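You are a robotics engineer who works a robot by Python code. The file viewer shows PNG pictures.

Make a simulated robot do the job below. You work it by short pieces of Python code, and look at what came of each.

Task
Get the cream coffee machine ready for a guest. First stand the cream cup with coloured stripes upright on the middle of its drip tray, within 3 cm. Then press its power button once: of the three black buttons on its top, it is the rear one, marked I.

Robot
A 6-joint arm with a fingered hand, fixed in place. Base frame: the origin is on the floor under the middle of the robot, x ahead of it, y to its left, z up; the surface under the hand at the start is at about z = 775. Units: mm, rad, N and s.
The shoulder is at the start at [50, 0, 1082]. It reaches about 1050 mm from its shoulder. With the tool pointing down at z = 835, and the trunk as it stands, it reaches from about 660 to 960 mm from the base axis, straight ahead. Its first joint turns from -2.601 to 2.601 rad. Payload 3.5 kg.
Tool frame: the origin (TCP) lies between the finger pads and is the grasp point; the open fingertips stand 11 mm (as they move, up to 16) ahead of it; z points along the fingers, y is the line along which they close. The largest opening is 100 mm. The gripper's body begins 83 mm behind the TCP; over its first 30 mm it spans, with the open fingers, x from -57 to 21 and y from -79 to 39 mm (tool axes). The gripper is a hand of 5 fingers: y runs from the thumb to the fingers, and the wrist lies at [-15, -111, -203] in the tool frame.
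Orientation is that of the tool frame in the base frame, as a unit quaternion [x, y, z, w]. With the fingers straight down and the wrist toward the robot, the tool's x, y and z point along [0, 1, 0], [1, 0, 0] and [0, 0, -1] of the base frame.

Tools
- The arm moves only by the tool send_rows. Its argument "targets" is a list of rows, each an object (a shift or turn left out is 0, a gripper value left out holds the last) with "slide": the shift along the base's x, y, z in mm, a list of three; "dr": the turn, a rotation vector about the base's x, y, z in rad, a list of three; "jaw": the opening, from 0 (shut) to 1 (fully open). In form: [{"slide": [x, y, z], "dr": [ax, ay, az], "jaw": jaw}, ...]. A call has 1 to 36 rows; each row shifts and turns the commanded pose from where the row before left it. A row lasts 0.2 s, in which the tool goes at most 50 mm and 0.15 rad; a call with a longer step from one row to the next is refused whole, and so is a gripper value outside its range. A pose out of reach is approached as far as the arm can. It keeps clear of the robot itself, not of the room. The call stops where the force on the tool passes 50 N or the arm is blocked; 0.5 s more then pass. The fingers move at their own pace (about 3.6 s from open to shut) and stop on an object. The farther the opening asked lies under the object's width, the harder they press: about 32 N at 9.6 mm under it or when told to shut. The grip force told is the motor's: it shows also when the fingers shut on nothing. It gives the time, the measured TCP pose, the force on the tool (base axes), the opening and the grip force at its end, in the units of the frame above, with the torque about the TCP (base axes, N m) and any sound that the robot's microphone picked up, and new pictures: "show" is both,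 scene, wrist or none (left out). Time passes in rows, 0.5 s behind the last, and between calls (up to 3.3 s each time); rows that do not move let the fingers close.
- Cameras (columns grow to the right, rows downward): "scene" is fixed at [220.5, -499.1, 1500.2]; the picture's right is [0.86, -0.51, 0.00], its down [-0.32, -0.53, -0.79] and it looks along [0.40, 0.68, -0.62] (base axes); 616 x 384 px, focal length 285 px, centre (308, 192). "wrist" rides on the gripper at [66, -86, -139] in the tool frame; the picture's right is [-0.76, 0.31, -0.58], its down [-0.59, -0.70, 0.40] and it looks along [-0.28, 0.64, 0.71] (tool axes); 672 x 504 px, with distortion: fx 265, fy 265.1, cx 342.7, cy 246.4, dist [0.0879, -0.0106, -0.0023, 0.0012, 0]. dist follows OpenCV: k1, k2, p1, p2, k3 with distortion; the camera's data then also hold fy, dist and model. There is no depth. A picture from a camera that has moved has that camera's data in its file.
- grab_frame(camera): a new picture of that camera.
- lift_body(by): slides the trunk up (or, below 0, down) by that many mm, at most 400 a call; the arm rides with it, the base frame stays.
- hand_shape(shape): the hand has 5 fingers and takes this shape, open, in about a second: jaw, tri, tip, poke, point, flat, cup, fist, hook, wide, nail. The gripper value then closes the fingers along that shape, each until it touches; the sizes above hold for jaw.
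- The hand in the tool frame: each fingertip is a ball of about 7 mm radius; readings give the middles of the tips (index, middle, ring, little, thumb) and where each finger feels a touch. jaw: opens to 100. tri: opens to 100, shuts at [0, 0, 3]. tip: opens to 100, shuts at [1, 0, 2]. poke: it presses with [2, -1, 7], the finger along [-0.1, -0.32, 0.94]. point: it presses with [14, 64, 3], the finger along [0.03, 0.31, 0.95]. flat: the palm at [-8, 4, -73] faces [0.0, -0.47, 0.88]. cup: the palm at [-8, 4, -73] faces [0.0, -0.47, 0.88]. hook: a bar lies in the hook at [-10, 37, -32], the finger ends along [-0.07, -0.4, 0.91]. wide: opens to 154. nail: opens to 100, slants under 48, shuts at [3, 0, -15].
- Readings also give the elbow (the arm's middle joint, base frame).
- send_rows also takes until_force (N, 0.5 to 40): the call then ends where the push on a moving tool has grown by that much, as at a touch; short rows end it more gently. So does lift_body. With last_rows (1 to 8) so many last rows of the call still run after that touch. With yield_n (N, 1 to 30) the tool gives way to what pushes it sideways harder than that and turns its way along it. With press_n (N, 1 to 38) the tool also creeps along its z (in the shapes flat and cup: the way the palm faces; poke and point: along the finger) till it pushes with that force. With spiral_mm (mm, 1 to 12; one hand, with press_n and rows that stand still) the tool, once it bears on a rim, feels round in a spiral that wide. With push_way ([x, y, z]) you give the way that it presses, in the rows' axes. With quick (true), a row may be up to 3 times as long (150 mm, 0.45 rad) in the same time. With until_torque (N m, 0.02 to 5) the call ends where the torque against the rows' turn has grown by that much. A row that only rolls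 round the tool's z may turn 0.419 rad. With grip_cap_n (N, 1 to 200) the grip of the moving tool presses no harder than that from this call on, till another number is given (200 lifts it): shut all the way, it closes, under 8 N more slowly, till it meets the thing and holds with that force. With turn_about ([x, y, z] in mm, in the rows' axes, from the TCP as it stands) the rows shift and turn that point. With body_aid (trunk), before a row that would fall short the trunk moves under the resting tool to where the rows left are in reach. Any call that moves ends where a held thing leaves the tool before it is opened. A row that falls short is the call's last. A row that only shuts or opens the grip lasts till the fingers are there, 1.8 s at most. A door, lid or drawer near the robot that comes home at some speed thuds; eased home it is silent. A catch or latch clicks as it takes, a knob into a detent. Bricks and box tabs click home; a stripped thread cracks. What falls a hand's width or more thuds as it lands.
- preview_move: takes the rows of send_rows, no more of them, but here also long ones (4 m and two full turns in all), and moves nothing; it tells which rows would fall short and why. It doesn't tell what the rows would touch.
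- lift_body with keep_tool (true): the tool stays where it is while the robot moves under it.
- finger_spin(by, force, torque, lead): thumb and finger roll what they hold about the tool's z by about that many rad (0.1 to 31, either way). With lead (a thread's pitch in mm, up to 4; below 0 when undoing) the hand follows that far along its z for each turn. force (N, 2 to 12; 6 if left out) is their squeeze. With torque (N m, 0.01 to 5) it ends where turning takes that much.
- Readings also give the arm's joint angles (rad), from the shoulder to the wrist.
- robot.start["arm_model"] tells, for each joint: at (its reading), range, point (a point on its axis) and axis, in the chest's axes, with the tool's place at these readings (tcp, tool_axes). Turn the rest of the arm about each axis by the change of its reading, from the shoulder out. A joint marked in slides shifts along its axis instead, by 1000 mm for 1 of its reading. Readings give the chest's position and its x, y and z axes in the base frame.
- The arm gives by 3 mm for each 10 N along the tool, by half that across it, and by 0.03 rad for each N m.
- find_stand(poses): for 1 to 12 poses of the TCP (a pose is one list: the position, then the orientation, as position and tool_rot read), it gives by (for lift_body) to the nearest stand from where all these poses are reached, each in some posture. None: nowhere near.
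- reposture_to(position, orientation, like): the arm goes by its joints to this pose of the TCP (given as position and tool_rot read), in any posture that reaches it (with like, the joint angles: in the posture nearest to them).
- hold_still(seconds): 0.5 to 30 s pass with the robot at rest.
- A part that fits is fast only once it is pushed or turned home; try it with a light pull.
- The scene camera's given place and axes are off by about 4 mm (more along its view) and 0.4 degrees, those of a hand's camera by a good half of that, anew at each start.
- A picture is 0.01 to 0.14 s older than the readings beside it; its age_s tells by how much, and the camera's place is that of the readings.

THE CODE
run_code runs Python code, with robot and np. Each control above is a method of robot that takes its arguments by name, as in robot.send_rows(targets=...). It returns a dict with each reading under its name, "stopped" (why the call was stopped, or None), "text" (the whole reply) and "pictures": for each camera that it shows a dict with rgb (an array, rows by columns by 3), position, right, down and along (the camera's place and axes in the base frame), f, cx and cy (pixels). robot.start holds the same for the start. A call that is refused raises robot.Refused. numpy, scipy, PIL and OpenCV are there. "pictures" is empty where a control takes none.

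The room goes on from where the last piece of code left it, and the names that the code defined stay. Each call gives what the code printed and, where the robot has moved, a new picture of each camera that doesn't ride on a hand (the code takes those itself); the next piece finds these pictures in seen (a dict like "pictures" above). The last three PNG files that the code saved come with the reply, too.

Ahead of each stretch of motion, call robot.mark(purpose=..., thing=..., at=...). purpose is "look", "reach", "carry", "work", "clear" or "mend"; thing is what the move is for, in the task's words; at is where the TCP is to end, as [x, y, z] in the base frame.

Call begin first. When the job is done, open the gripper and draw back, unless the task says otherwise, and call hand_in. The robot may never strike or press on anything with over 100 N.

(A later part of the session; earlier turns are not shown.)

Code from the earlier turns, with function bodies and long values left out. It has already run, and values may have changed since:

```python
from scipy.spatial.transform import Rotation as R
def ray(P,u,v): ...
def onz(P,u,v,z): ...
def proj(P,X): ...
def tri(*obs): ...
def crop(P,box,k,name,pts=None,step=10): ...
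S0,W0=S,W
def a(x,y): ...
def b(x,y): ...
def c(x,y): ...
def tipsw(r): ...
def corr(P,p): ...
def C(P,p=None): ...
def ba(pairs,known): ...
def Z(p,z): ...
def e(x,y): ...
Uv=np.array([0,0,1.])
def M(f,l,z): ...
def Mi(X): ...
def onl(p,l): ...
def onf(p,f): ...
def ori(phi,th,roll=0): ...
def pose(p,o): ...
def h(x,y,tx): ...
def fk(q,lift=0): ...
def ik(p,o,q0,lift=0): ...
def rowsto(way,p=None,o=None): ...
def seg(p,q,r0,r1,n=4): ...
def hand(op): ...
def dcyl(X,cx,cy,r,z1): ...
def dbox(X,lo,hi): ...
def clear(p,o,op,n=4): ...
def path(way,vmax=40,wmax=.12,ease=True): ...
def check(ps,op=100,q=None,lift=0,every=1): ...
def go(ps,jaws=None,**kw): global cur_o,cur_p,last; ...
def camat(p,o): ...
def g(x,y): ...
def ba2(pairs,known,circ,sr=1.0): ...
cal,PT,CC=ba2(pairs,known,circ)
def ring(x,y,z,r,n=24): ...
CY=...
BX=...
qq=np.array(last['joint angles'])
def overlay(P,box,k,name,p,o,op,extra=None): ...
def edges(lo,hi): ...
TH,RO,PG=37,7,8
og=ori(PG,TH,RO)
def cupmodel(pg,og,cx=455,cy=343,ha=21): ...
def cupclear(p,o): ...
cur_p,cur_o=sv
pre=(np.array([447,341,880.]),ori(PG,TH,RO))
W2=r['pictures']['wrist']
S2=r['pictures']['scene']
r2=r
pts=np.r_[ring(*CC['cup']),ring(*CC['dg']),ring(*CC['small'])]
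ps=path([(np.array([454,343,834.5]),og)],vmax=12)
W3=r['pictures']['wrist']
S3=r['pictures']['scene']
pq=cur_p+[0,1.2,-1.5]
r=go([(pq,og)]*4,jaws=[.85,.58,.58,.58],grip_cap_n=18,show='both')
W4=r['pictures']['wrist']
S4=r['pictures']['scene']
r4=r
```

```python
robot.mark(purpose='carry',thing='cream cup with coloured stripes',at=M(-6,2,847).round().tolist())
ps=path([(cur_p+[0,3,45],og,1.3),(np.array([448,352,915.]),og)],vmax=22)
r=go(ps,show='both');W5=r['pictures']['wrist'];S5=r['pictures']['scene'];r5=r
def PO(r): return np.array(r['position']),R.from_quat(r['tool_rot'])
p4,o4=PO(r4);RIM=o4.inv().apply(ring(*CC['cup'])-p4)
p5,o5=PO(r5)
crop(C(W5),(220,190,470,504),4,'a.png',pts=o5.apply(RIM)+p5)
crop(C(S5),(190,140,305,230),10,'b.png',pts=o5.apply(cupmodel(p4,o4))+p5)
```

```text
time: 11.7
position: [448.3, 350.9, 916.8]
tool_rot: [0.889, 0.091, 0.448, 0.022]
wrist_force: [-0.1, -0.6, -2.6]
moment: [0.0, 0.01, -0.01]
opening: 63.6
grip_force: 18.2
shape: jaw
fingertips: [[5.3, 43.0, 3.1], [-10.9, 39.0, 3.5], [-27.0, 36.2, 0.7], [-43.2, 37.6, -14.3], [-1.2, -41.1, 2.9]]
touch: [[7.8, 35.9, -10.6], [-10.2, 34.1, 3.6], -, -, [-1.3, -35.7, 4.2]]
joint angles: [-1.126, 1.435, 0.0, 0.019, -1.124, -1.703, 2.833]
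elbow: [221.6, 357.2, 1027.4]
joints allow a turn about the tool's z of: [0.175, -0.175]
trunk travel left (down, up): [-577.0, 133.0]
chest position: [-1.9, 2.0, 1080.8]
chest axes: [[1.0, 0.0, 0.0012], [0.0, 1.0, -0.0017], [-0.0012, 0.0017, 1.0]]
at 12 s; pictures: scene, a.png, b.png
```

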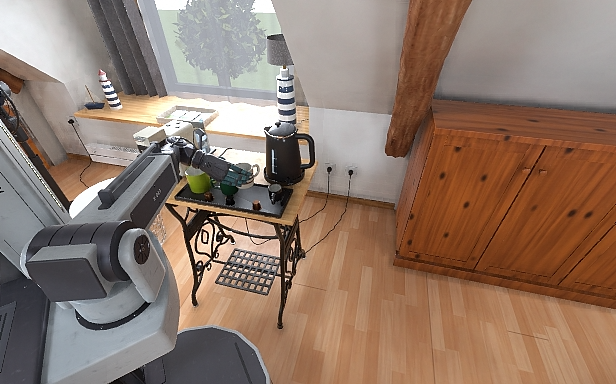

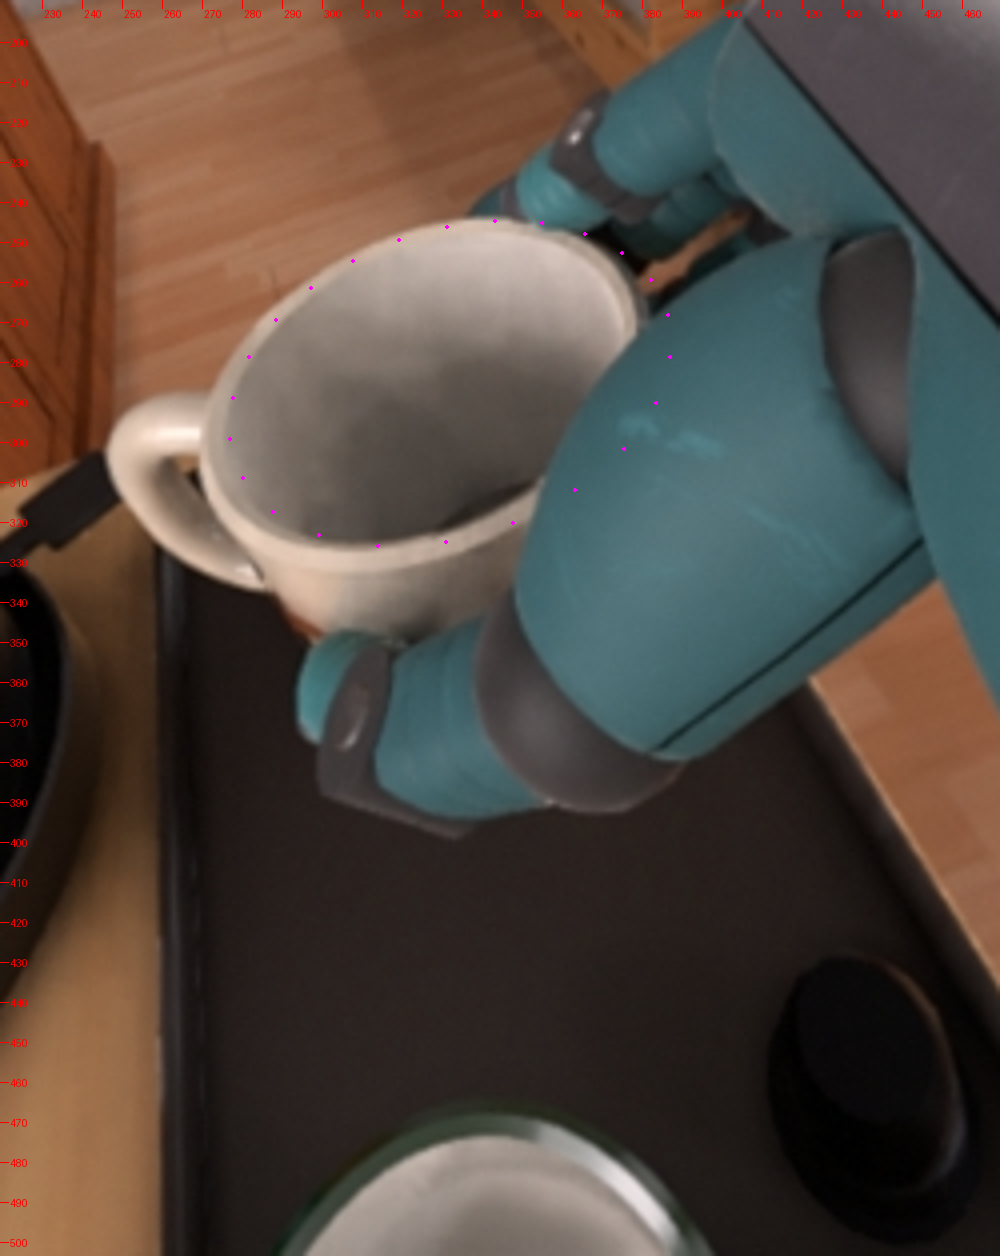

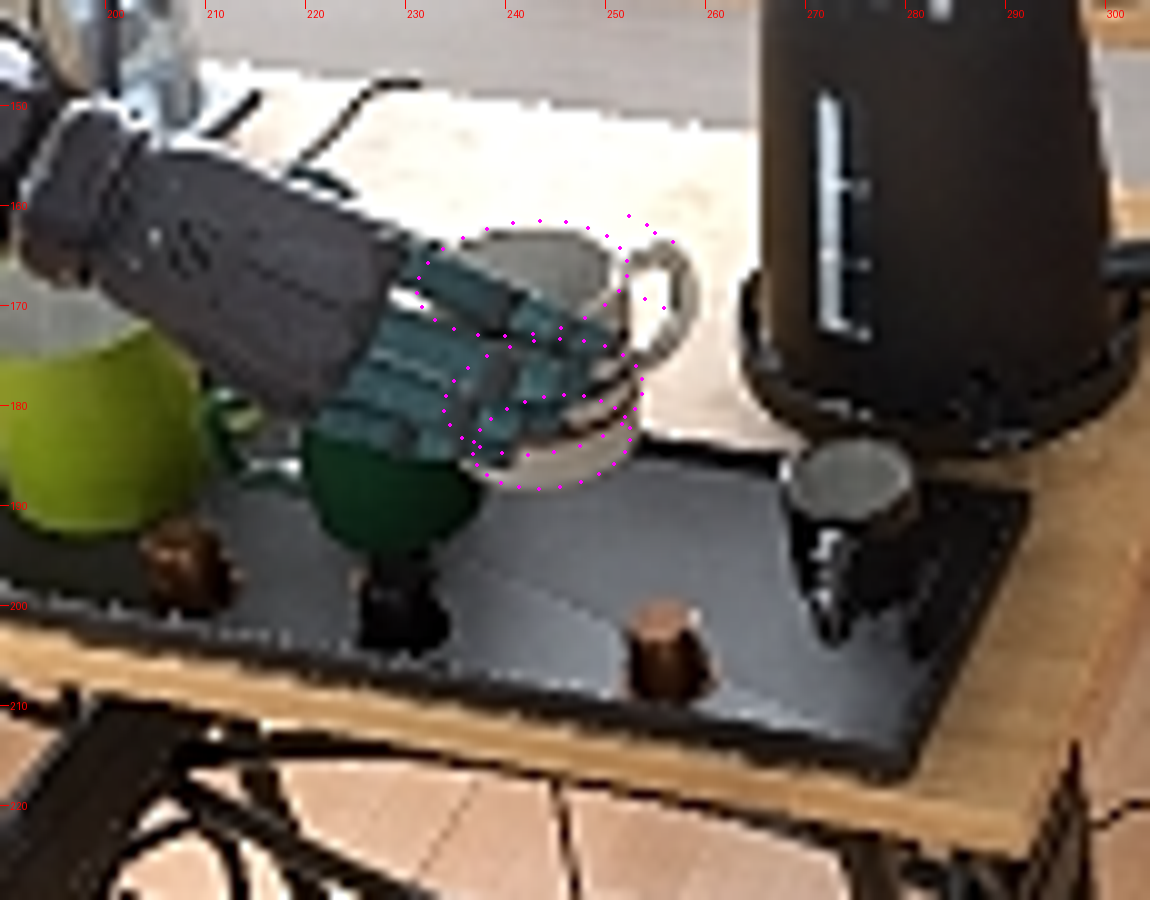

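```python
TP=34
CUP=cupmodel(p4,ori(PG,TP,RO),cx=456,cy=343.5)
carry=[(np.array([415,378,948.]),ori(10,36,RO)),(M(-35,215,951),ori(20,35,RO)),(M(-60,130,920),ori(41,TP,RO)),(M(-45,72,866),ori(56,TP,RO),1.3)]
ps3=path(carry,vmax=32,wmax=.1)
for p,o in ps3: print(p.round(),ik(p,o,qq)[[0,3,5,6]].round(3),clear(p,o,68,2),cupclear(p,o))
print(robot.preview_move(targets=rowsto(ps3+[(M(-6,2,853),ori(74,TP,RO))]))['text'])
```

```text
[443. 356. 922.] [-1.146  0.022 -1.725  2.832] [(53, 'th', 'dg'), (89, 'ring', 'c3')] [(31, 'dg'), (62, 'c2')]
[432. 365. 937.] [-1.174  0.021 -1.749  2.818] [(64, 'th', 'dg'), (97, 'wrist', 'head')] [(31, 'dg'), (74, 'c2')]
[415. 378. 948.] [-1.218  0.022 -1.78   2.814] [(75, 'th', 'dg'), (84, 'wrist', 'head')] [(36, 'dg'), (69, 'dgh')]
[390. 395. 949.] [-1.277  0.025 -1.813  2.833] [(69, 'wrist', 'head'), (76, 'th', 'dg')] [(37, 'dg'), (52, 'dgh')]
[363. 413. 950.] [-1.341  0.029 -1.846  2.849] [(60, 'wrist', 'head'), (63, 'wrist', 'lever')] [(38, 'dg'), (45, 'dgh')]
[334. 430. 951.] [-1.406  0.033 -1.87   2.861] [(60, 'wrist', 'lever'), (64, 'wrist', 'head')] [(37, 'lime'), (40, 'dg')]
[308. 447. 951.] [-1.466  0.035 -1.875  2.865] [(65, 'th', 'lime'), (69, 'wrist', 'lever')] [(27, 'lime'), (47, 'dgh')]
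[285. 462. 950.] [-1.52   0.031 -1.851  2.86 ] [(64, 'th', 'lime'), (70, 'cam', 'head')] [(25, 'lime'), (57, 'dgh')]
[262. 475. 944.] [-1.572  0.024 -1.803  2.858] [(61, 'th', 'lime'), (71, 'cam', 'lever')] [(19, 'lime'), (71, 'dgh')]
[242. 488. 934.] [-1.617  0.016 -1.739  2.858] [(63, 'th', 'lime'), (64, 'mid', 'lime')] [(11, 'lime'), (79, 'head')]
[226. 501. 923.] [-1.649  0.01  -1.666  2.857] [(49, 'th', 'head'), (52, 'mid', 'lime')] [(16, 'lime'), (60, 'head')]
[216. 516. 911.] [-1.667  0.009 -1.592  2.855] [(39, 'th', 'head'), (40, 'mid', 'lime')] [(18, 'lime'), (43, 'head')]
[207. 531. 896.] [-1.678  0.012 -1.523  2.858] [(30, 'mid', 'lime'), (35, 'ring', 'lime')] [(25, 'lime'), (28, 'head')]
[202. 545. 882.] [-1.682  0.016 -1.462  2.864] [(26, 'mid', 'lime'), (30, 'idx', 'lime')] [(27, 'head'), (32, 'lime')]
[199. 555. 871.] [-1.68   0.02  -1.416  2.868] [(26, 'mid', 'lime'), (28, 'idx', 'lime')] [(24, 'drip'), (35, 'head')]
[199. 559. 866.] [-1.678  0.021 -1.391  2.869] [(27, 'idx', 'lime'), (27, 'mid', 'lime')] [(18, 'drip'), (34, 'spout')]
would fall short: row 14, 15 (row 14: the arm would meet the robot's body; short by 16.0 mm and 0.052 rad; another posture of the arm reaches the last pose; with body_aid the robot looks for a place from which the rows are in reach)
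fingertips at the last pose, as now bent (base frame): [[229.0, 632.0, 863.0], [224.0, 624.0, 848.0], [221.0, 613.0, 836.0], [215.0, 592.0, 831.0], [148.0, 650.0, 847.0]]
at 12 s; pictures: scene
```

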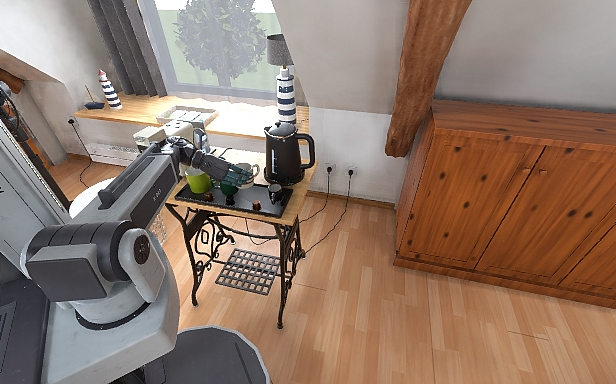

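```python
carry=[(np.array([415,378,948.]),ori(10,36,RO)),(M(-33,215,953),ori(20,35,RO)),(M(-50,122,933),ori(42,TP,RO)),(M(-40,85,885),ori(52,TP,RO),1.1),(M(-32,62,864),ori(58,TP,RO),1.4)]
ps3=path(carry,vmax=32,wmax=.1)
for p,o in ps3: print(p.round(),ik(p,o,qq)[[0,3,5,6]].round(3),clear(p,o,68,2),cupclear(p,o))
print(robot.preview_move(targets=rowsto(ps3+[(M(-6,2,853),ori(74,TP,RO))]))['text'])
```

```text
[443. 356. 922.] [-1.146  0.022 -1.725  2.833] [(53, 'th', 'dg'), (89, 'ring', 'c3')] [(31, 'dg'), (61, 'c2')]
[433. 364. 935.] [-1.172  0.021 -1.747  2.819] [(63, 'th', 'dg'), (97, 'wrist', 'head')] [(30, 'dg'), (73, 'c2')]
[416. 377. 948.] [-1.214  0.022 -1.778  2.813] [(75, 'th', 'dg'), (85, 'wrist', 'head')] [(36, 'dg'), (70, 'dgh')]
[394. 393. 950.] [-1.269  0.025 -1.809  2.829] [(71, 'wrist', 'head'), (77, 'th', 'dg')] [(37, 'dg'), (54, 'dgh')]
[368. 410. 951.] [-1.33   0.028 -1.841  2.844] [(62, 'wrist', 'head'), (66, 'wrist', 'lever')] [(39, 'dg'), (47, 'dgh')]
[341. 427. 952.] [-1.392  0.032 -1.866  2.855] [(60, 'wrist', 'lever'), (63, 'wrist', 'head')] [(41, 'dg'), (42, 'lime')]
[315. 444. 953.] [-1.45   0.035 -1.875  2.86 ] [(65, 'wrist', 'lever'), (67, 'th', 'lime')] [(30, 'lime'), (48, 'dgh')]
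[293. 460. 953.] [-1.501  0.034 -1.86   2.856] [(67, 'th', 'lime'), (70, 'cam', 'head')] [(28, 'lime'), (55, 'dgh')]
[273. 475. 951.] [-1.549  0.03  -1.822  2.848] [(65, 'th', 'lime'), (71, 'cam', 'head')] [(26, 'lime'), (68, 'dgh')]
[253. 489. 946.] [-1.592  0.025 -1.767  2.838] [(64, 'th', 'head'), (67, 'th', 'lime')] [(21, 'lime'), (83, 'dgh')]
[237. 504. 940.] [-1.627  0.019 -1.701  2.829] [(49, 'th', 'head'), (60, 'ring', 'lime')] [(16, 'lime'), (62, 'head')]
[225. 519. 932.] [-1.648  0.016 -1.626  2.819] [(32, 'th', 'head'), (50, 'ring', 'lime')] [(16, 'lime'), (44, 'head')]
[218. 535. 912.] [-1.657  0.017 -1.545  2.83 ] [(24, 'th', 'head'), (33, 'ring', 'lime')] [(17, 'lime'), (26, 'head')]
[212. 550. 888.] [-1.662  0.022 -1.465  2.849] [(18, 'mid', 'lime'), (23, 'ring', 'lime')] [(21, 'head'), (23, 'lime')]
[207. 563. 874.] [-1.663  0.026 -1.405  2.853] [(20, 'mid', 'lime'), (23, 'idx', 'lime')] [(26, 'body'), (27, 'drip')]
[204. 571. 867.] [-1.663  0.029 -1.366  2.853] [(24, 'mid', 'lime'), (26, 'idx', 'lime')] [(19, 'drip'), (24, 'body')]
[203. 575. 864.] [-1.663  0.03  -1.346  2.852] [(25, 'mid', 'lime'), (28, 'idx', 'lime')] [(16, 'drip'), (23, 'body')]
every row is in reach
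fingertips at the last pose, as now bent (base frame): [[229.0, 632.0, 863.0], [224.0, 624.0, 848.0], [220.0, 613.0, 836.0], [215.0, 592.0, 831.0], [148.0, 650.0, 847.0]]
at 12 s; pictures: scene
```

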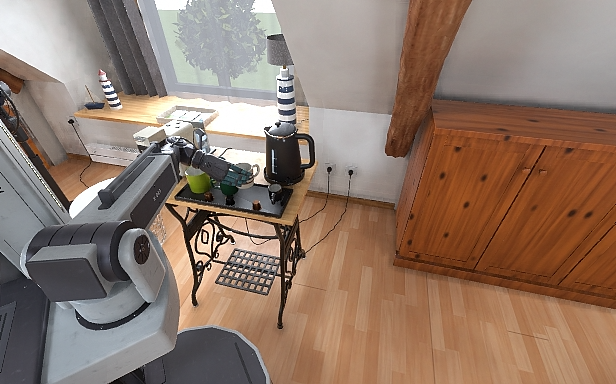

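```python
carry=[(np.array([415,378,948.]),ori(10,36,RO)),(M(-33,215,953),ori(20,35,RO)),(M(-50,122,933),ori(42,TP,RO),1.15),(M(-40,85,885),ori(52,TP,RO),1.5),(M(-32,62,864),ori(58,TP,RO),1.7)]
ps3=path(carry,vmax=32,wmax=.1)
print(min(clear(p,o,68,1)[0] for p,o in ps3),min(cupclear(p,o)[0] for p,o in ps3))
assert min(cupclear(p,o)[0][0] for p,o in ps3)>=13
assert 'every row is in reach' in robot.preview_move(targets=rowsto(ps3))['text']
r=go(ps3,show='both');W6=r['pictures']['wrist'];S6=r['pictures']['scene'];r6=r
E=edges([-28,-42,923],[51,42,968])+edges([-51,-50,776],[51,50,790])
overlay(W6,(0,0,672,504),2,'a.png',None,None,100,E)
overlay(S6,(110,100,230,220),9,'b.png',None,None,100,E)
```

```text
(17, 'mid', 'lime') (15, 'lime')
time: 15.8
position: [203.8, 575.8, 865.1]
tool_rot: [0.756, 0.453, 0.436, -0.182]
wrist_force: [-0.1, -0.1, -2.2]
moment: [-0.01, -0.02, 0.0]
opening: 63.6
grip_force: 18.5
shape: jaw
fingertips: [[5.3, 43.0, 3.1], [-10.9, 39.0, 3.5], [-27.0, 36.2, 0.7], [-43.2, 37.6, -14.3], [0.2, -41.3, 3.0]]
touch: [[7.5, 35.7, -9.4], [-10.3, 33.6, 3.8], -, -, [0.4, -35.8, 2.7]]
joint angles: [-1.656, 1.312, 0.0, 0.026, -1.234, -1.337, 2.852]
elbow: [13.9, 390.9, 978.4]
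joints allow a turn about the tool's z of: [0.349, -0.349]
trunk travel left (down, up): [-577.0, 133.0]
chest position: [-2.4, 1.7, 1081.3]
chest axes: [[1.0, 0.0, 0.0018], [0.0, 1.0, -0.0019], [-0.0018, 0.0019, 1.0]]
at 16 s; pictures: scene, a.png, b.png
```

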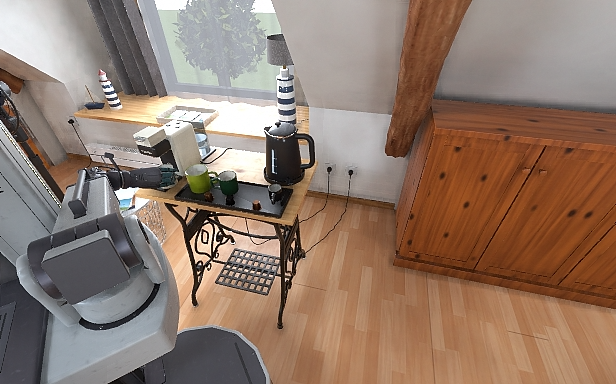

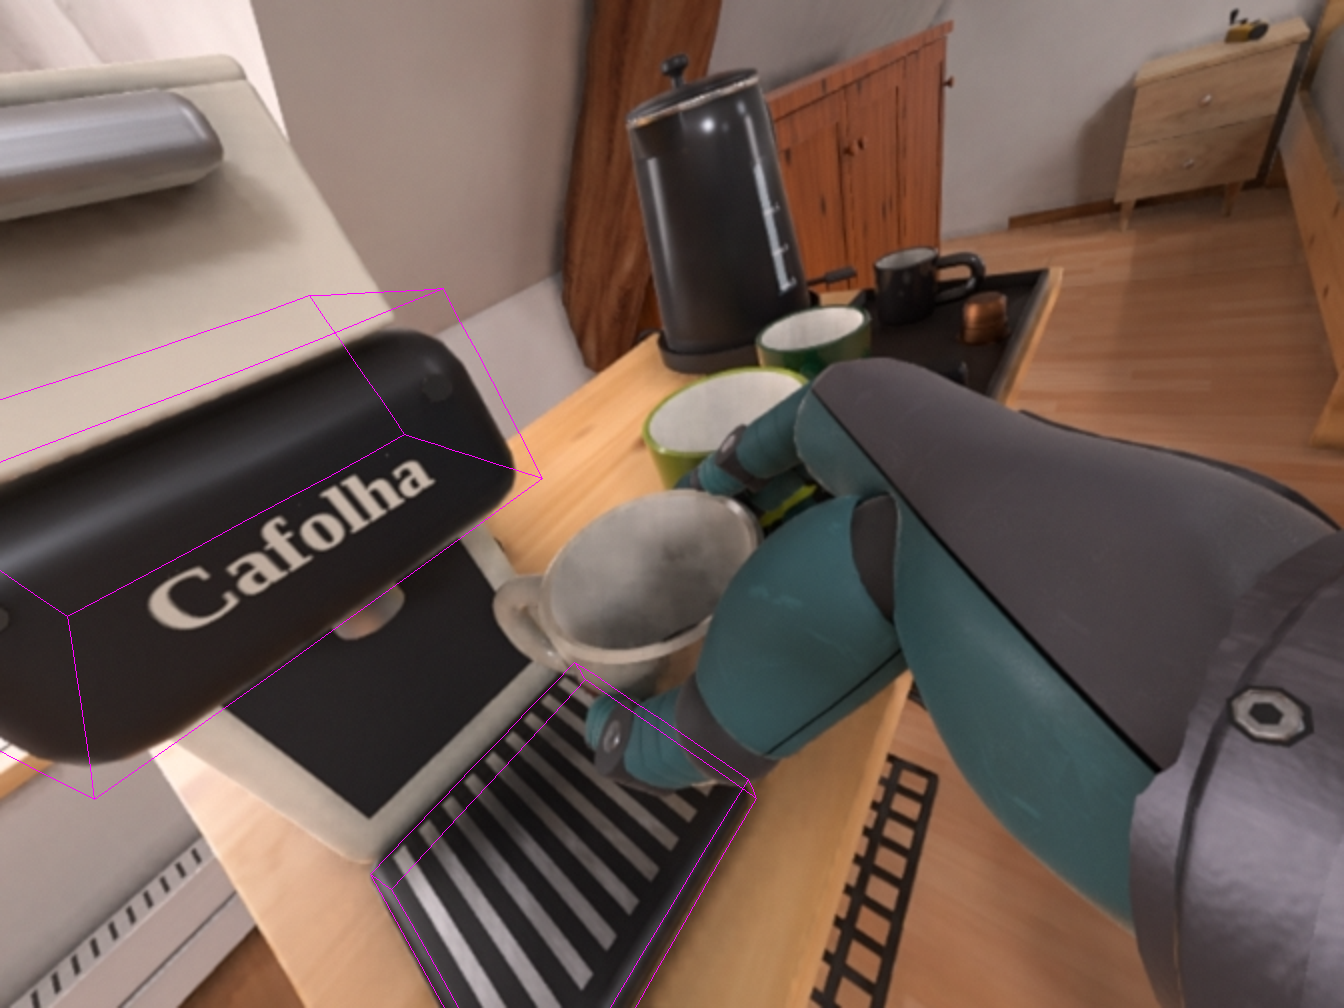

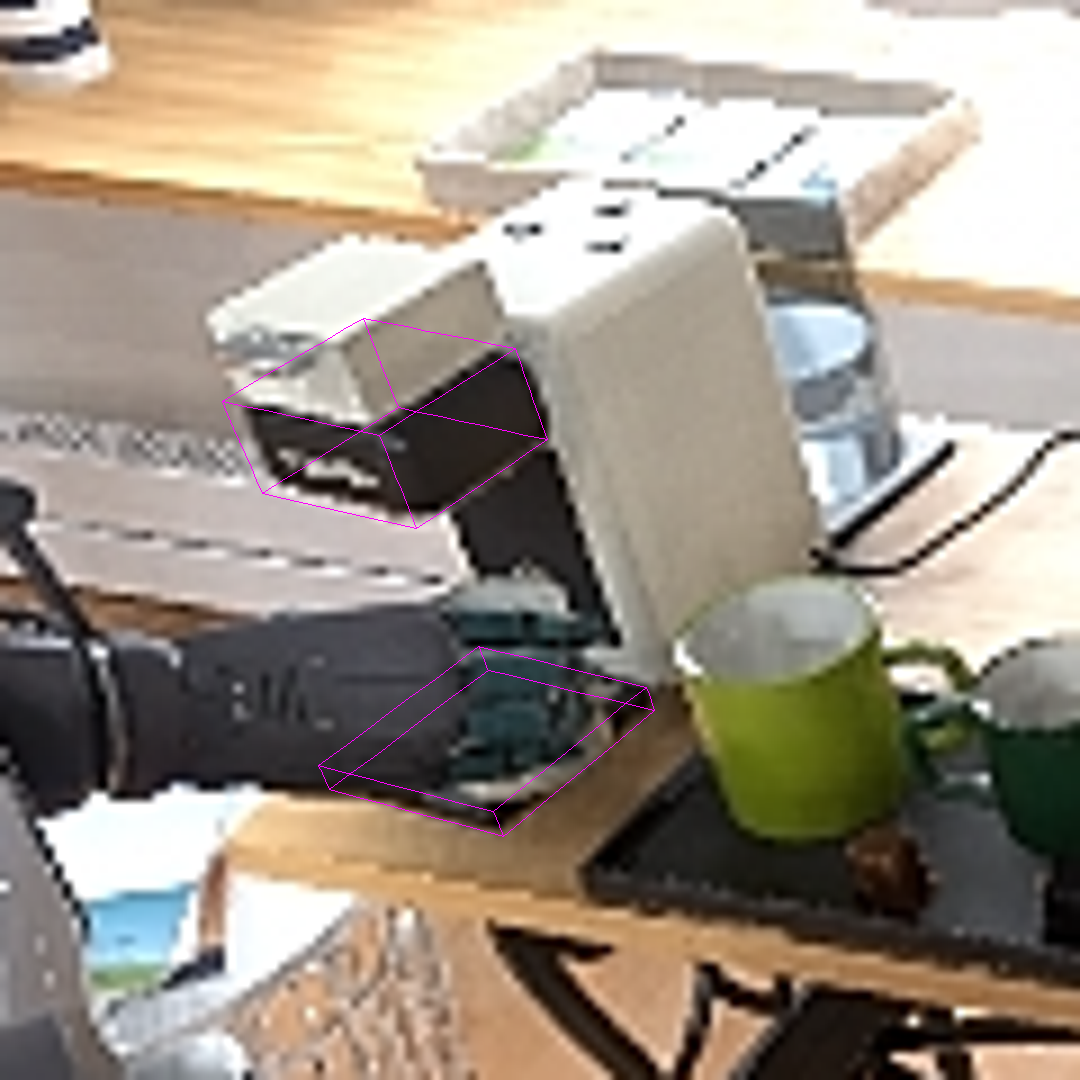

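```python
def w6(x,y): return (W6,x/2-.5,y/2-.5)
print('spout',onl(w6(372,612),0),onl(w6(378,632),-3))
print('panel BL',Mi(tri((C(W6),*w6(370,818)[1:]),(C(S0),*a(472,705)[1:]))[0]),'drip RL',Mi(Z(w6(372,876),790)),'bar',Mi(Z(w6(398,850),791)))
print('lid FR',tri((C(W6),*w6(238,58)[1:]),(C(W0),*c(682,752)[1:]),(C(S0),*a(275,337)[1:])),PT['lidFR'])
for pw,pc in (((586,984),(350,995)),((610,946),(388,988)),((632,908),(424,979))):
    t=tri((C(W6),*w6(*pw)[1:]),(C(W0),*c(*pc)[1:]));print('bar end',Mi(t[0]),t[1])
op_=ori(75,TP,RO)
ps4=path([(M(-6,1,854),op_)],vmax=15,wmax=.06)
for p,o in ps4: print(p.round(),ik(p,o,qq)[[0,3,5,6]].round(3),clear(p,o,68,4),cupclear(p,o))
print(robot.preview_move(targets=rowsto(ps4+[(M(-6,1,842),op_)]))['text'])
p6,o6=PO(r6)
crop(C(W6),(220,190,470,504),4,'a.png',pts=o6.apply(CUP[48:])+p6)
```

```text
spout [ 13.    0.  898.4] [-11.9  -3.  907.2]
panel BL [ 53.4 -39.  807.5] drip RL [ 49.8 -49.9 790. ] bar [ 48.5 -40.1 791. ]
lid FR (array([ 192.9,  604.2, 1004.5]), [1.2, 0.4, 1.2]) [ 192.59055013  603.94367914 1005.98741817]
bar end [-44.2 -20.7 795.7] [0.1, 0.1]
bar end [-44.7 -11.  797. ] [0.2, 0.2]
bar end [-44.3  -1.2 797.3] [0.2, 0.2]
[202. 579. 863.] [-1.662  0.03  -1.33   2.848] [(26, 'mid', 'lime'), (29, 'idx', 'lime'), (29, 'ring', 'lime'), (43, 'lit', 'lime')] [(16, 'drip'), (22, 'body')]
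[200. 585. 862.] [-1.66   0.031 -1.3    2.839] [(28, 'mid', 'lime'), (30, 'ring', 'lime'), (32, 'idx', 'lime'), (43, 'lit', 'lime')] [(15, 'drip'), (20, 'body')]
[197. 596. 861.] [-1.656  0.032 -1.253  2.825] [(32, 'ring', 'lime'), (33, 'mid', 'lime'), (37, 'idx', 'lime'), (42, 'lit', 'lime')] [(13, 'drip'), (18, 'body')]
[194. 607. 859.] [-1.651  0.034 -1.197  2.809] [(32, 'idx', 'head'), (37, 'palm', 'head'), (37, 'ring', 'lime'), (38, 'idx', 'body')] [(11, 'drip'), (15, 'body')]
[190. 619. 857.] [-1.644  0.036 -1.14   2.792] [(22, 'idx', 'head'), (27, 'palm', 'head'), (31, 'idx', 'body'), (35, 'mid', 'body')] [(9, 'drip'), (13, 'body')]
[187. 629. 856.] [-1.638  0.038 -1.09   2.778] [(15, 'idx', 'head'), (19, 'palm', 'head'), (25, 'idx', 'body'), (29, 'mid', 'body')] [(8, 'drip'), (11, 'body')]
[185. 636. 855.] [-1.633  0.04  -1.056  2.768] [(10, 'idx', 'head'), (15, 'palm', 'head'), (22, 'idx', 'body'), (25, 'mid', 'body')] [(7, 'drip'), (9, 'body')]
[184. 639. 854.] [-1.631  0.041 -1.039  2.763] [(9, 'idx', 'head'), (13, 'palm', 'head'), (20, 'idx', 'body'), (23, 'mid', 'body')] [(6, 'drip'), (9, 'body')]
every row is in reach
fingertips at the last pose, as now bent (base frame): [[228.0, 633.0, 852.0], [224.0, 625.0, 837.0], [220.0, 615.0, 825.0], [216.0, 594.0, 820.0], [147.0, 651.0, 837.0]]
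at 16 s; pictures: scene, a.png
```

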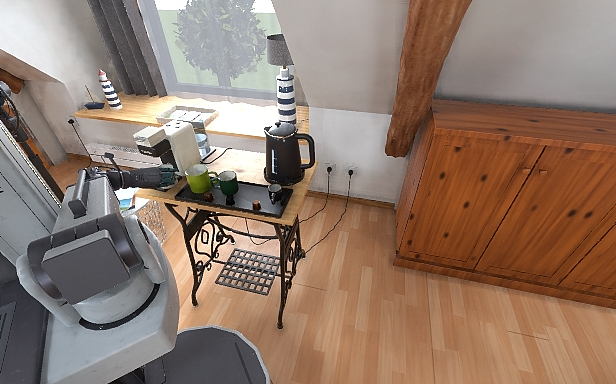

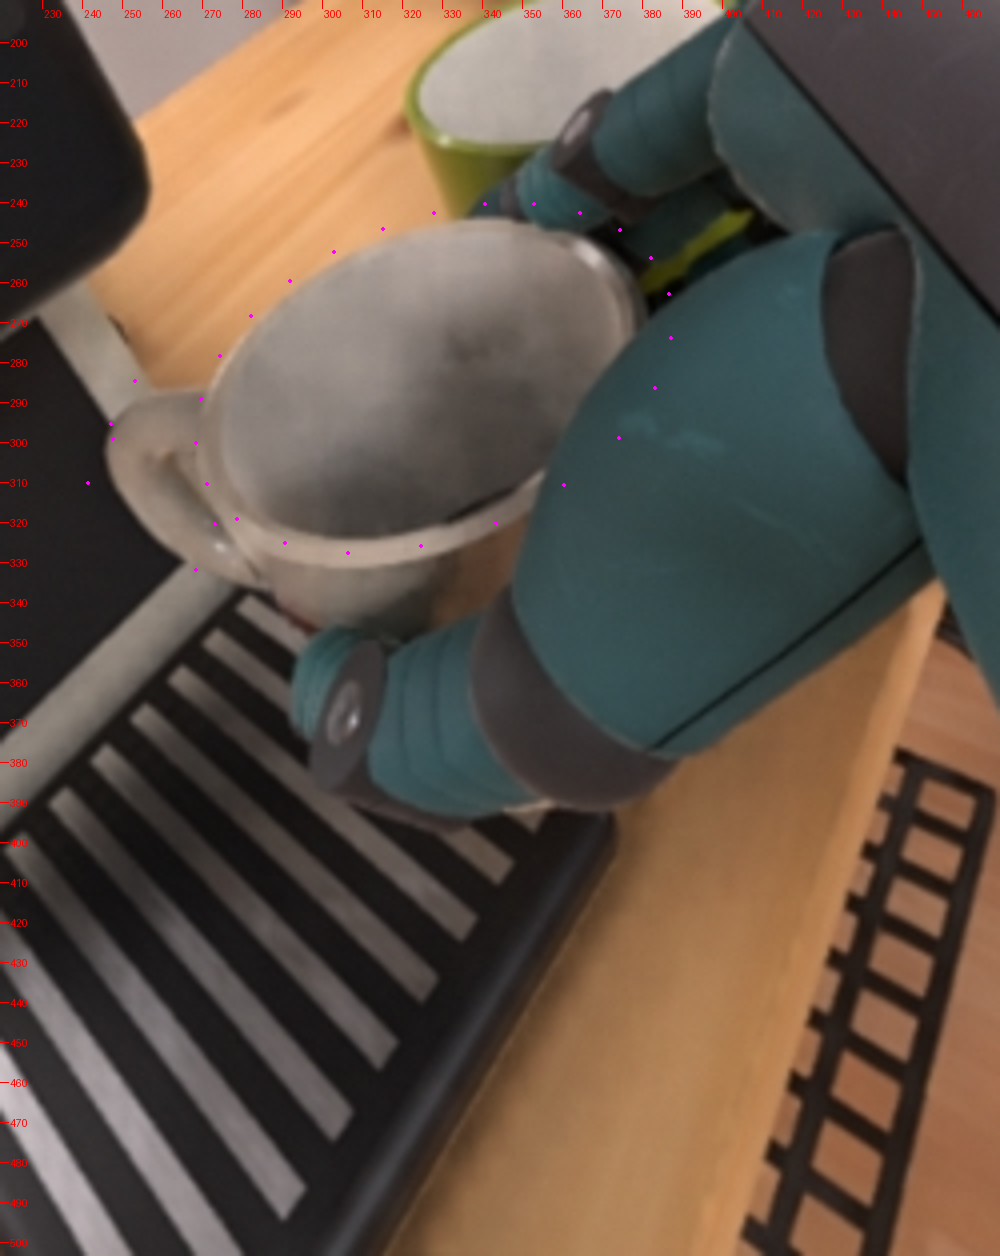

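```python
ps4=path([(M(-6,1,855),op_)],vmax=15,wmax=.06)
ps4+= [(M(-6,1,z),op_) for z in np.arange(853,840.5,-1.5)]
r=go(ps4,until_force=3.5,show='both');W7=r['pictures']['wrist'];S7=r['pictures']['scene'];r7=r
print(Mi(r['position']))
overlay(W7,(0,0,672,504),2,'a.png',None,None,100,E)
overlay(S7,(110,100,230,220),9,'b.png',None,None,100,None)
p7,o7=PO(r7)
crop(C(W7),(220,190,470,504),4,'c.png',pts=o7.apply(CUP[48:])+p7)
```

```text
time: 20.6
position: [185.7, 639.5, 847.2]
tool_rot: [0.68, 0.561, 0.403, -0.245]
wrist_force: [-0.5, -0.3, 0.1]
moment: [0.02, 0.03, -0.01]
opening: 63.6
grip_force: 17.7
shape: jaw
fingertips: [[6.0, 44.0, 3.1], [-10.9, 39.0, 3.5], [-27.0, 36.2, 0.7], [-43.2, 37.6, -14.3], [0.4, -40.1, 3.1]]
touch: [[7.7, 35.8, -11.2], [-12.0, 33.5, 4.2], -, -, [0.1, -36.0, 3.7]]
joint angles: [-1.621, 1.285, 0.0, 0.038, -1.293, -1.023, 2.775]
elbow: [28.6, 399.2, 963.2]
joints allow a turn about the tool's z of: [0.698, -0.873]
trunk travel left (down, up): [-577.0, 133.0]
chest position: [-2.4, 1.5, 1081.3]
chest axes: [[1.0, 0.0, 0.0018], [0.0, 1.0, -0.0018], [-0.0018, 0.0018, 1.0]]
stopped in row 16: the force on the tool changed by as much as was asked; the commanded pose now lies on the row's line, as far along as the tool got
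[ -4.8   1.5 847.2]
at 21 s; pictures: scene, a.png, b.png, c.png
```

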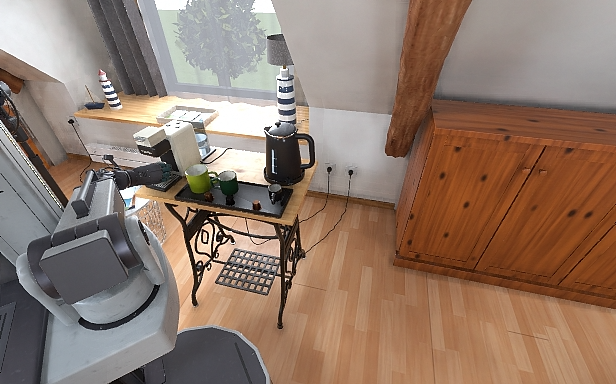

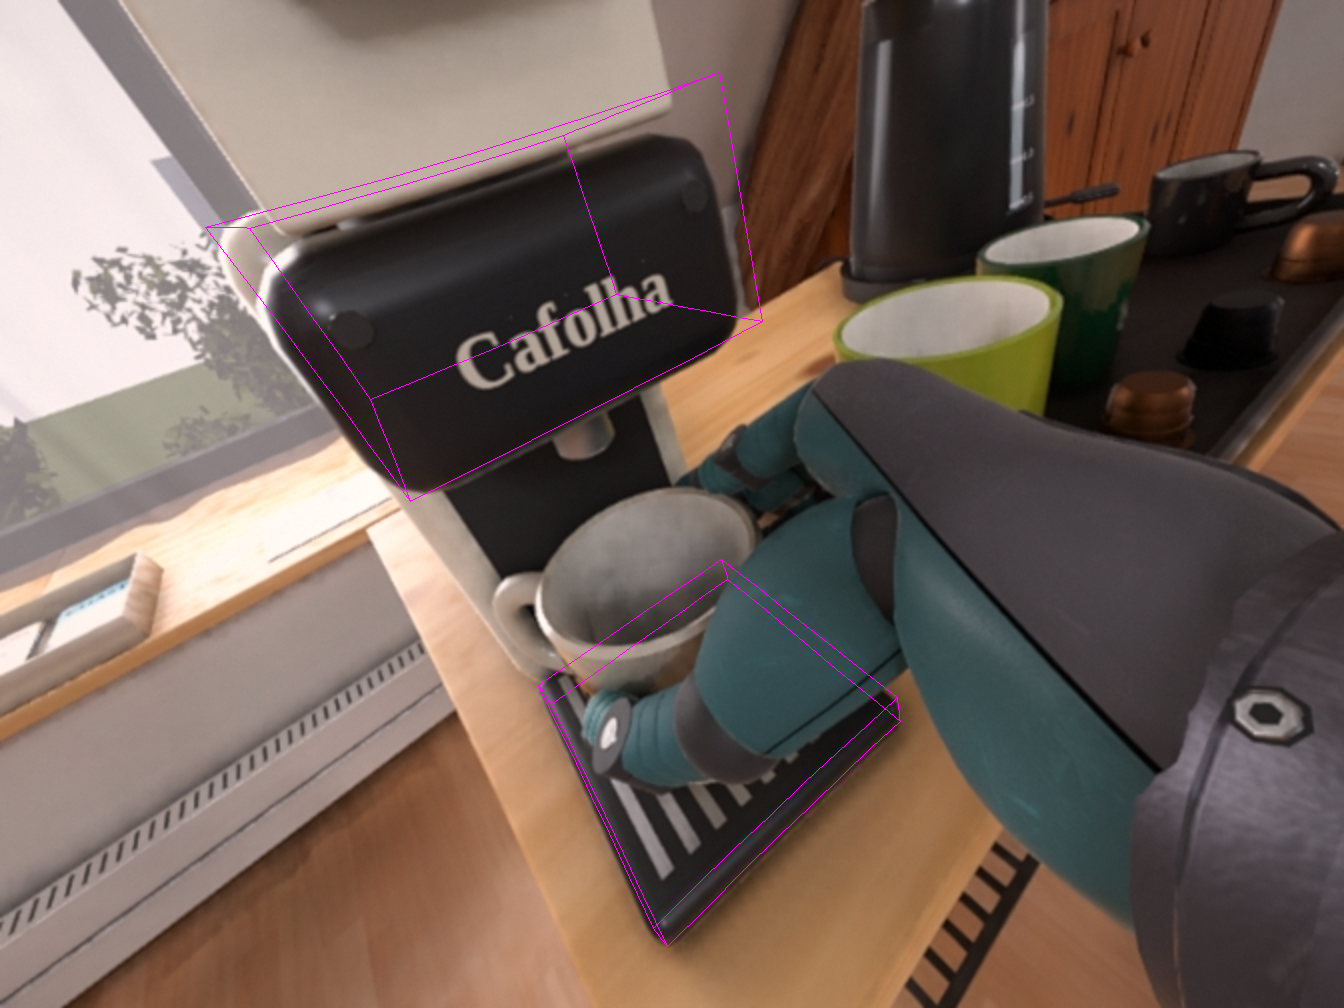

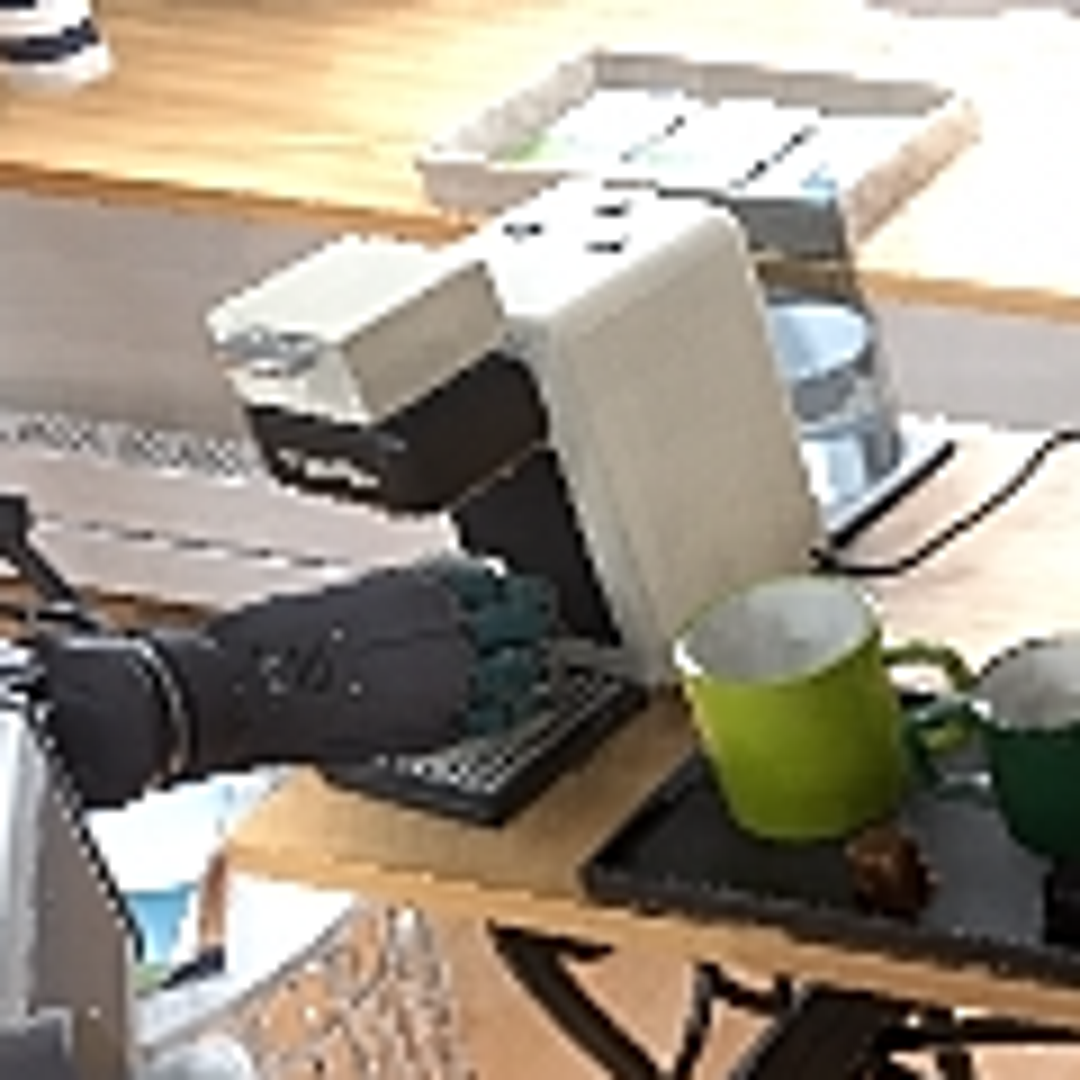

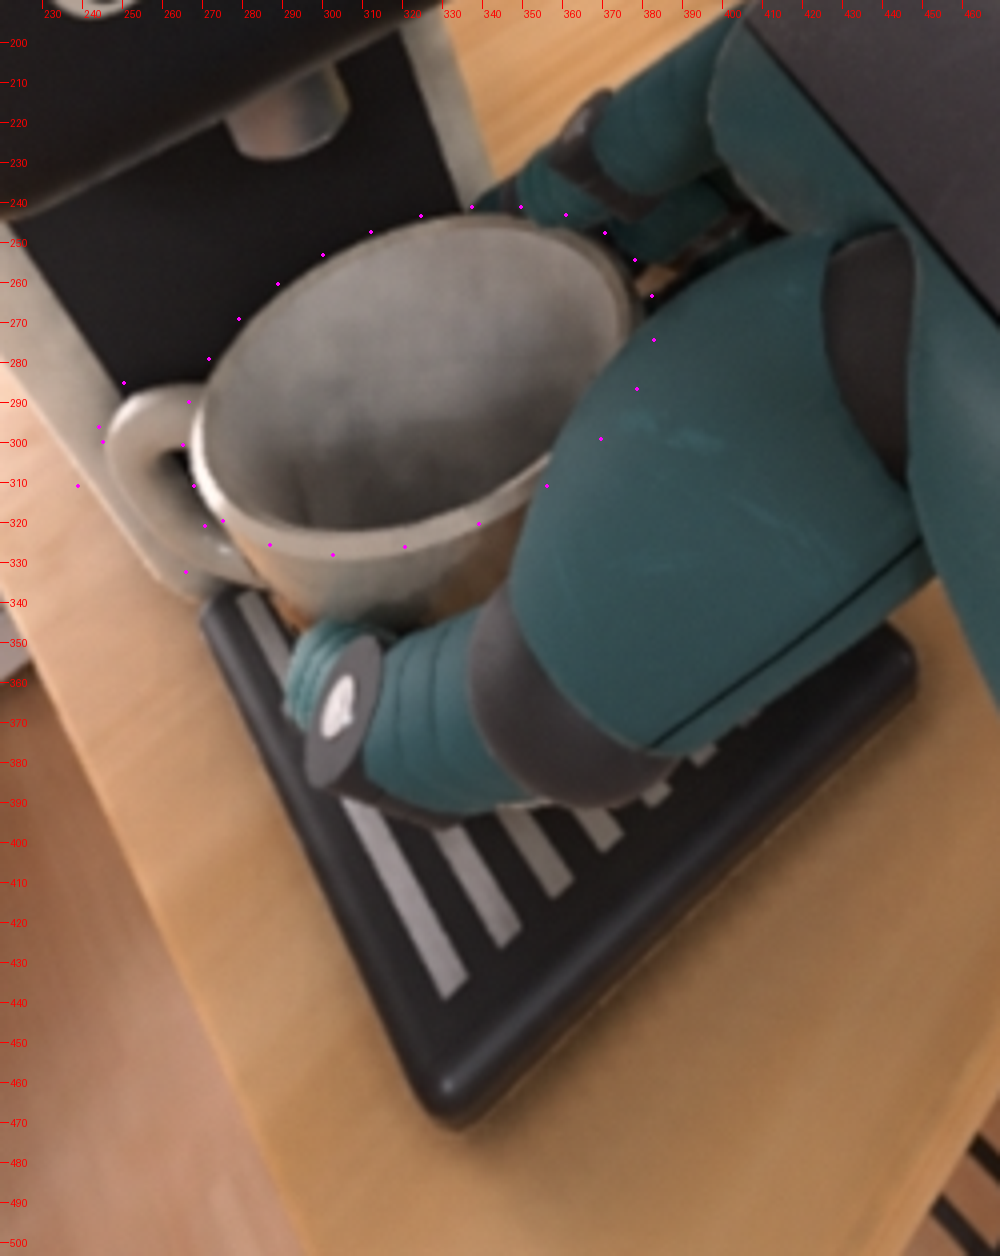

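```python
cur_p,cur_o=M(-6,1,846),op_
cc_=M(-4,.5,0);CY['cup']=(cc_[0],cc_[1],36.5,864)
CY['tank']=(*M(225,0,0)[:2],52,975)
BX['drip']=([-51,-50,776],[51,50,791])
hd=lambda ph:np.array([np.cos(np.radians(ph)),np.sin(np.radians(ph)),0])
out=[(cur_p-hd(77)*26+[0,0,9],ori(74,TP,RO),1.6),(M(-35,38,882),ori(66,36,5),1.6),(M(-52,85,915),ori(52,40,3),1.2),(M(-15,145,1000),ori(50,52,3)),(M(50,120,1060),ori(62,68,4))]
ps5=path(out,vmax=32,wmax=.1)
for p,o in ps5: print(Mi(p).round(),ik(p,o,qq)[[0,3,5,6]].round(3),clear(p,o,90,3))
print(robot.preview_move(targets=rowsto(ps5))['text'])
fd=np.array([-.1,-.32,.94]);fd/=np.linalg.norm(fd)
def opress(ph,frac=1):
    o=ori(ph,90);v=o.apply(fd);ax=np.cross(v,-Uv);return R.from_rotvec(ax/np.linalg.norm(ax)*np.arccos(-v[2])*frac)*o
for ph in (60,75,90,110,130):
    o=opress(ph);print(ph,np.degrees((o*cur_o.inv()).magnitude()).round(),[ik(PT['I']+[0,0,dz],o,qq).round(2).tolist() for dz in(7,60)])
```

```text
[-11.   4. 847.] [-1.636  0.037 -1.043  2.782] [(5, 'idx', 'cup'), (8, 'th', 'cup'), (9, 'mid', 'cup')]
[-20.  11. 851.] [-1.644  0.027 -1.056  2.786] [(7, 'idx', 'cup'), (10, 'th', 'cup'), (12, 'mid', 'cup')]
[-28.  19. 857.] [-1.652  0.017 -1.081  2.782] [(12, 'th', 'cup'), (14, 'idx', 'cup'), (20, 'mid', 'cup')]
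[-32.  27. 868.] [-1.658  0.014 -1.135  2.762] [(11, 'th', 'cup'), (26, 'idx', 'cup'), (29, 'mid', 'cup')]
[-34.  35. 879.] [-1.662  0.015 -1.211  2.743] [(9, 'th', 'cup'), (36, 'ring', 'lime'), (39, 'idx', 'head')]
[-39.  47. 889.] [-1.668  0.016 -1.299  2.74 ] [(16, 'th', 'cup'), (33, 'ring', 'lime'), (34, 'mid', 'lime')]
[-46.  62. 898.] [-1.67   0.014 -1.385  2.743] [(25, 'th', 'cup'), (32, 'mid', 'lime'), (32, 'ring', 'lime')]
[-51.  78. 908.] [-1.665  0.012 -1.462  2.734] [(30, 'th', 'head'), (36, 'mid', 'lime'), (36, 'ring', 'lime')]
[-51.  91. 922.] [-1.647  0.012 -1.524  2.693] [(22, 'th', 'head'), (42, 'th', 'spout'), (44, 'ring', 'lime')]
[-42. 110. 946.] [-1.605  0.011 -1.564  2.603] [(16, 'th', 'head'), (44, 'th', 'lever'), (48, 'th', 'spout')]
[-29. 129. 972.] [-1.55   0.012 -1.59   2.479] [(26, 'th', 'head'), (45, 'th', 'lever'), (69, 'th', 'spout')]
[-17. 144. 997.] [-1.499  0.017 -1.611  2.341] [(39, 'th', 'head'), (59, 'th', 'lever'), (73, 'th', 'body')]
[  -4.  148. 1016.] [-1.461  0.03  -1.627  2.202] [(45, 'th', 'head'), (66, 'th', 'lever'), (73, 'th', 'body')]
[  13.  144. 1034.] [-1.428  0.052 -1.639  2.062] [(45, 'th', 'head'), (68, 'th', 'lever'), (71, 'th', 'body')]
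[  31.  134. 1048.] [-1.407  0.079 -1.651  1.948] [(44, 'th', 'head'), (70, 'th', 'body'), (70, 'th', 'lever')]
[  44.  125. 1056.] [-1.396  0.099 -1.662  1.879] [(44, 'th', 'head'), (71, 'th', 'body'), (74, 'th', 'lever')]
[  50.  120. 1060.] [-1.392  0.11  -1.668  1.848] [(45, 'th', 'head'), (72, 'th', 'body'), (76, 'th', 'lever')]
every row is in reach
fingertips at the last pose, as now bent (base frame): [[346.0, 566.0, 1064.0], [335.0, 555.0, 1056.0], [326.0, 542.0, 1053.0], [316.0, 524.0, 1061.0], [270.0, 601.0, 1056.0]]
60 57.0 [[-1.44, 1.64, 0.0, 0.33, -0.97, -1.86, 1.81], [-1.44, 1.7, 0.0, 0.34, -0.99, -1.9, 1.76]]
75 51.0 [[-1.45, 1.64, 0.0, 0.29, -0.98, -1.65, 1.66], [-1.45, 1.71, 0.0, 0.3, -0.99, -1.69, 1.6]]
90 50.0 [[-1.43, 1.65, 0.0, 0.25, -0.96, -1.43, 1.5], [-1.43, 1.72, 0.0, 0.25, -0.95, -1.47, 1.44]]
110 54.0 [[-1.39, 1.65, 0.0, 0.19, -0.85, -1.13, 1.25], [-1.39, 1.73, 0.0, 0.2, -0.82, -1.18, 1.18]]
130 64.0 [[-1.32, 1.66, 0.0, 0.16, -0.6, -0.85, 0.87], [-1.32, 1.74, 0.0, 0.16, -0.56, -0.91, 0.81]]
at 21 s; pictures: scene
```

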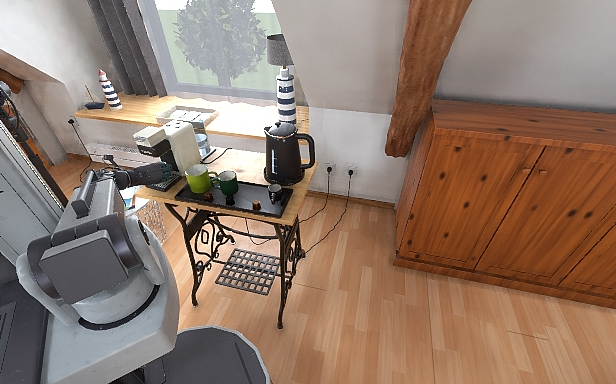

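```python
out=[(cur_p-hd(80)*26+[0,0,9],ori(74,TP,RO),1.8),(M(-36,37,884),ori(67,36,5),1.8),(M(-52,88,915),ori(52,40,3),1.3),(M(-15,148,1000),ori(50,52,3)),(M(55,115,1058),ori(66,68,7))]
ps5=path(out,vmax=32,wmax=.1)
print([clear(p,o,92,1)[0] for p,o in ps5],max(np.linalg.norm(r['dr']) for r in rowsto(ps5)))
t=robot.preview_move(targets=rowsto(ps5))['text'];print(t);assert 'every row is in reach' in t
robot.mark(purpose='clear',thing='cream cup with coloured stripes',at=out[-1][0].round().tolist())
r=go([(cur_p,cur_o)]+ps5,jaws=.92,show='both');W8=r['pictures']['wrist'];S8=r['pictures']['scene'];r8=r
crop(C(W8),(0,0,672,504),2,'a.png',pts=[PT['I'],PT['S'],PT['L']],step=50)
crop(C(S8),(125,110,225,205),11,'b.png',pts=np.r_[ring(cc_[0],cc_[1],863,36),ring(cc_[0],cc_[1],790,28)])
```

```text
[(7, 'idx', 'cup'), (9, 'idx', 'cup'), (11, 'th', 'cup'), (12, 'th', 'cup'), (12, 'th', 'cup'), (17, 'th', 'cup'), (24, 'th', 'cup'), (33, 'mid', 'lime'), (27, 'th', 'head'), (19, 'th', 'head'), (20, 'th', 'head'), (35, 'th', 'head'), (45, 'th', 'head'), (47, 'th', 'head'), (45, 'th', 'head'), (42, 'th', 'head'), (39, 'th', 'head'), (39, 'th', 'head')] 0.10021844932115058
every row is in reach
fingertips at the last pose, as now bent (base frame): [[348.0, 577.0, 1064.0], [338.0, 564.0, 1056.0], [330.0, 550.0, 1053.0], [321.0, 532.0, 1061.0], [270.0, 606.0, 1052.0]]
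time: 26.2
position: [305.4, 589.0, 1059.0]
tool_rot: [0.814, 0.545, 0.191, -0.054]
wrist_force: [0.2, 0.1, 0.6]
moment: [-0.06, 0.02, 0.01]
opening: 92.1
grip_force: 0.0
shape: jaw
fingertips: [[6.2, 52.7, 0.4], [-11.5, 52.5, 3.2], [-26.5, 53.1, 0.3], [-42.4, 51.6, -19.5], [0.1, -53.5, 3.4]]
joint angles: [-1.393, 1.822, 0.0, 0.105, -0.829, -1.611, 1.787]
elbow: [134.2, 461.3, 1204.4]
joints allow a turn about the tool's z of: [0.698, -1.047]
trunk travel left (down, up): [-577.0, 133.0]
chest position: [-2.1, 1.7, 1081.3]
chest axes: [[1.0, 0.0, 0.0016], [0.0, 1.0, -0.0019], [-0.0016, 0.0019, 1.0]]
at 26 s; pictures: scene, a.png, b.png
```

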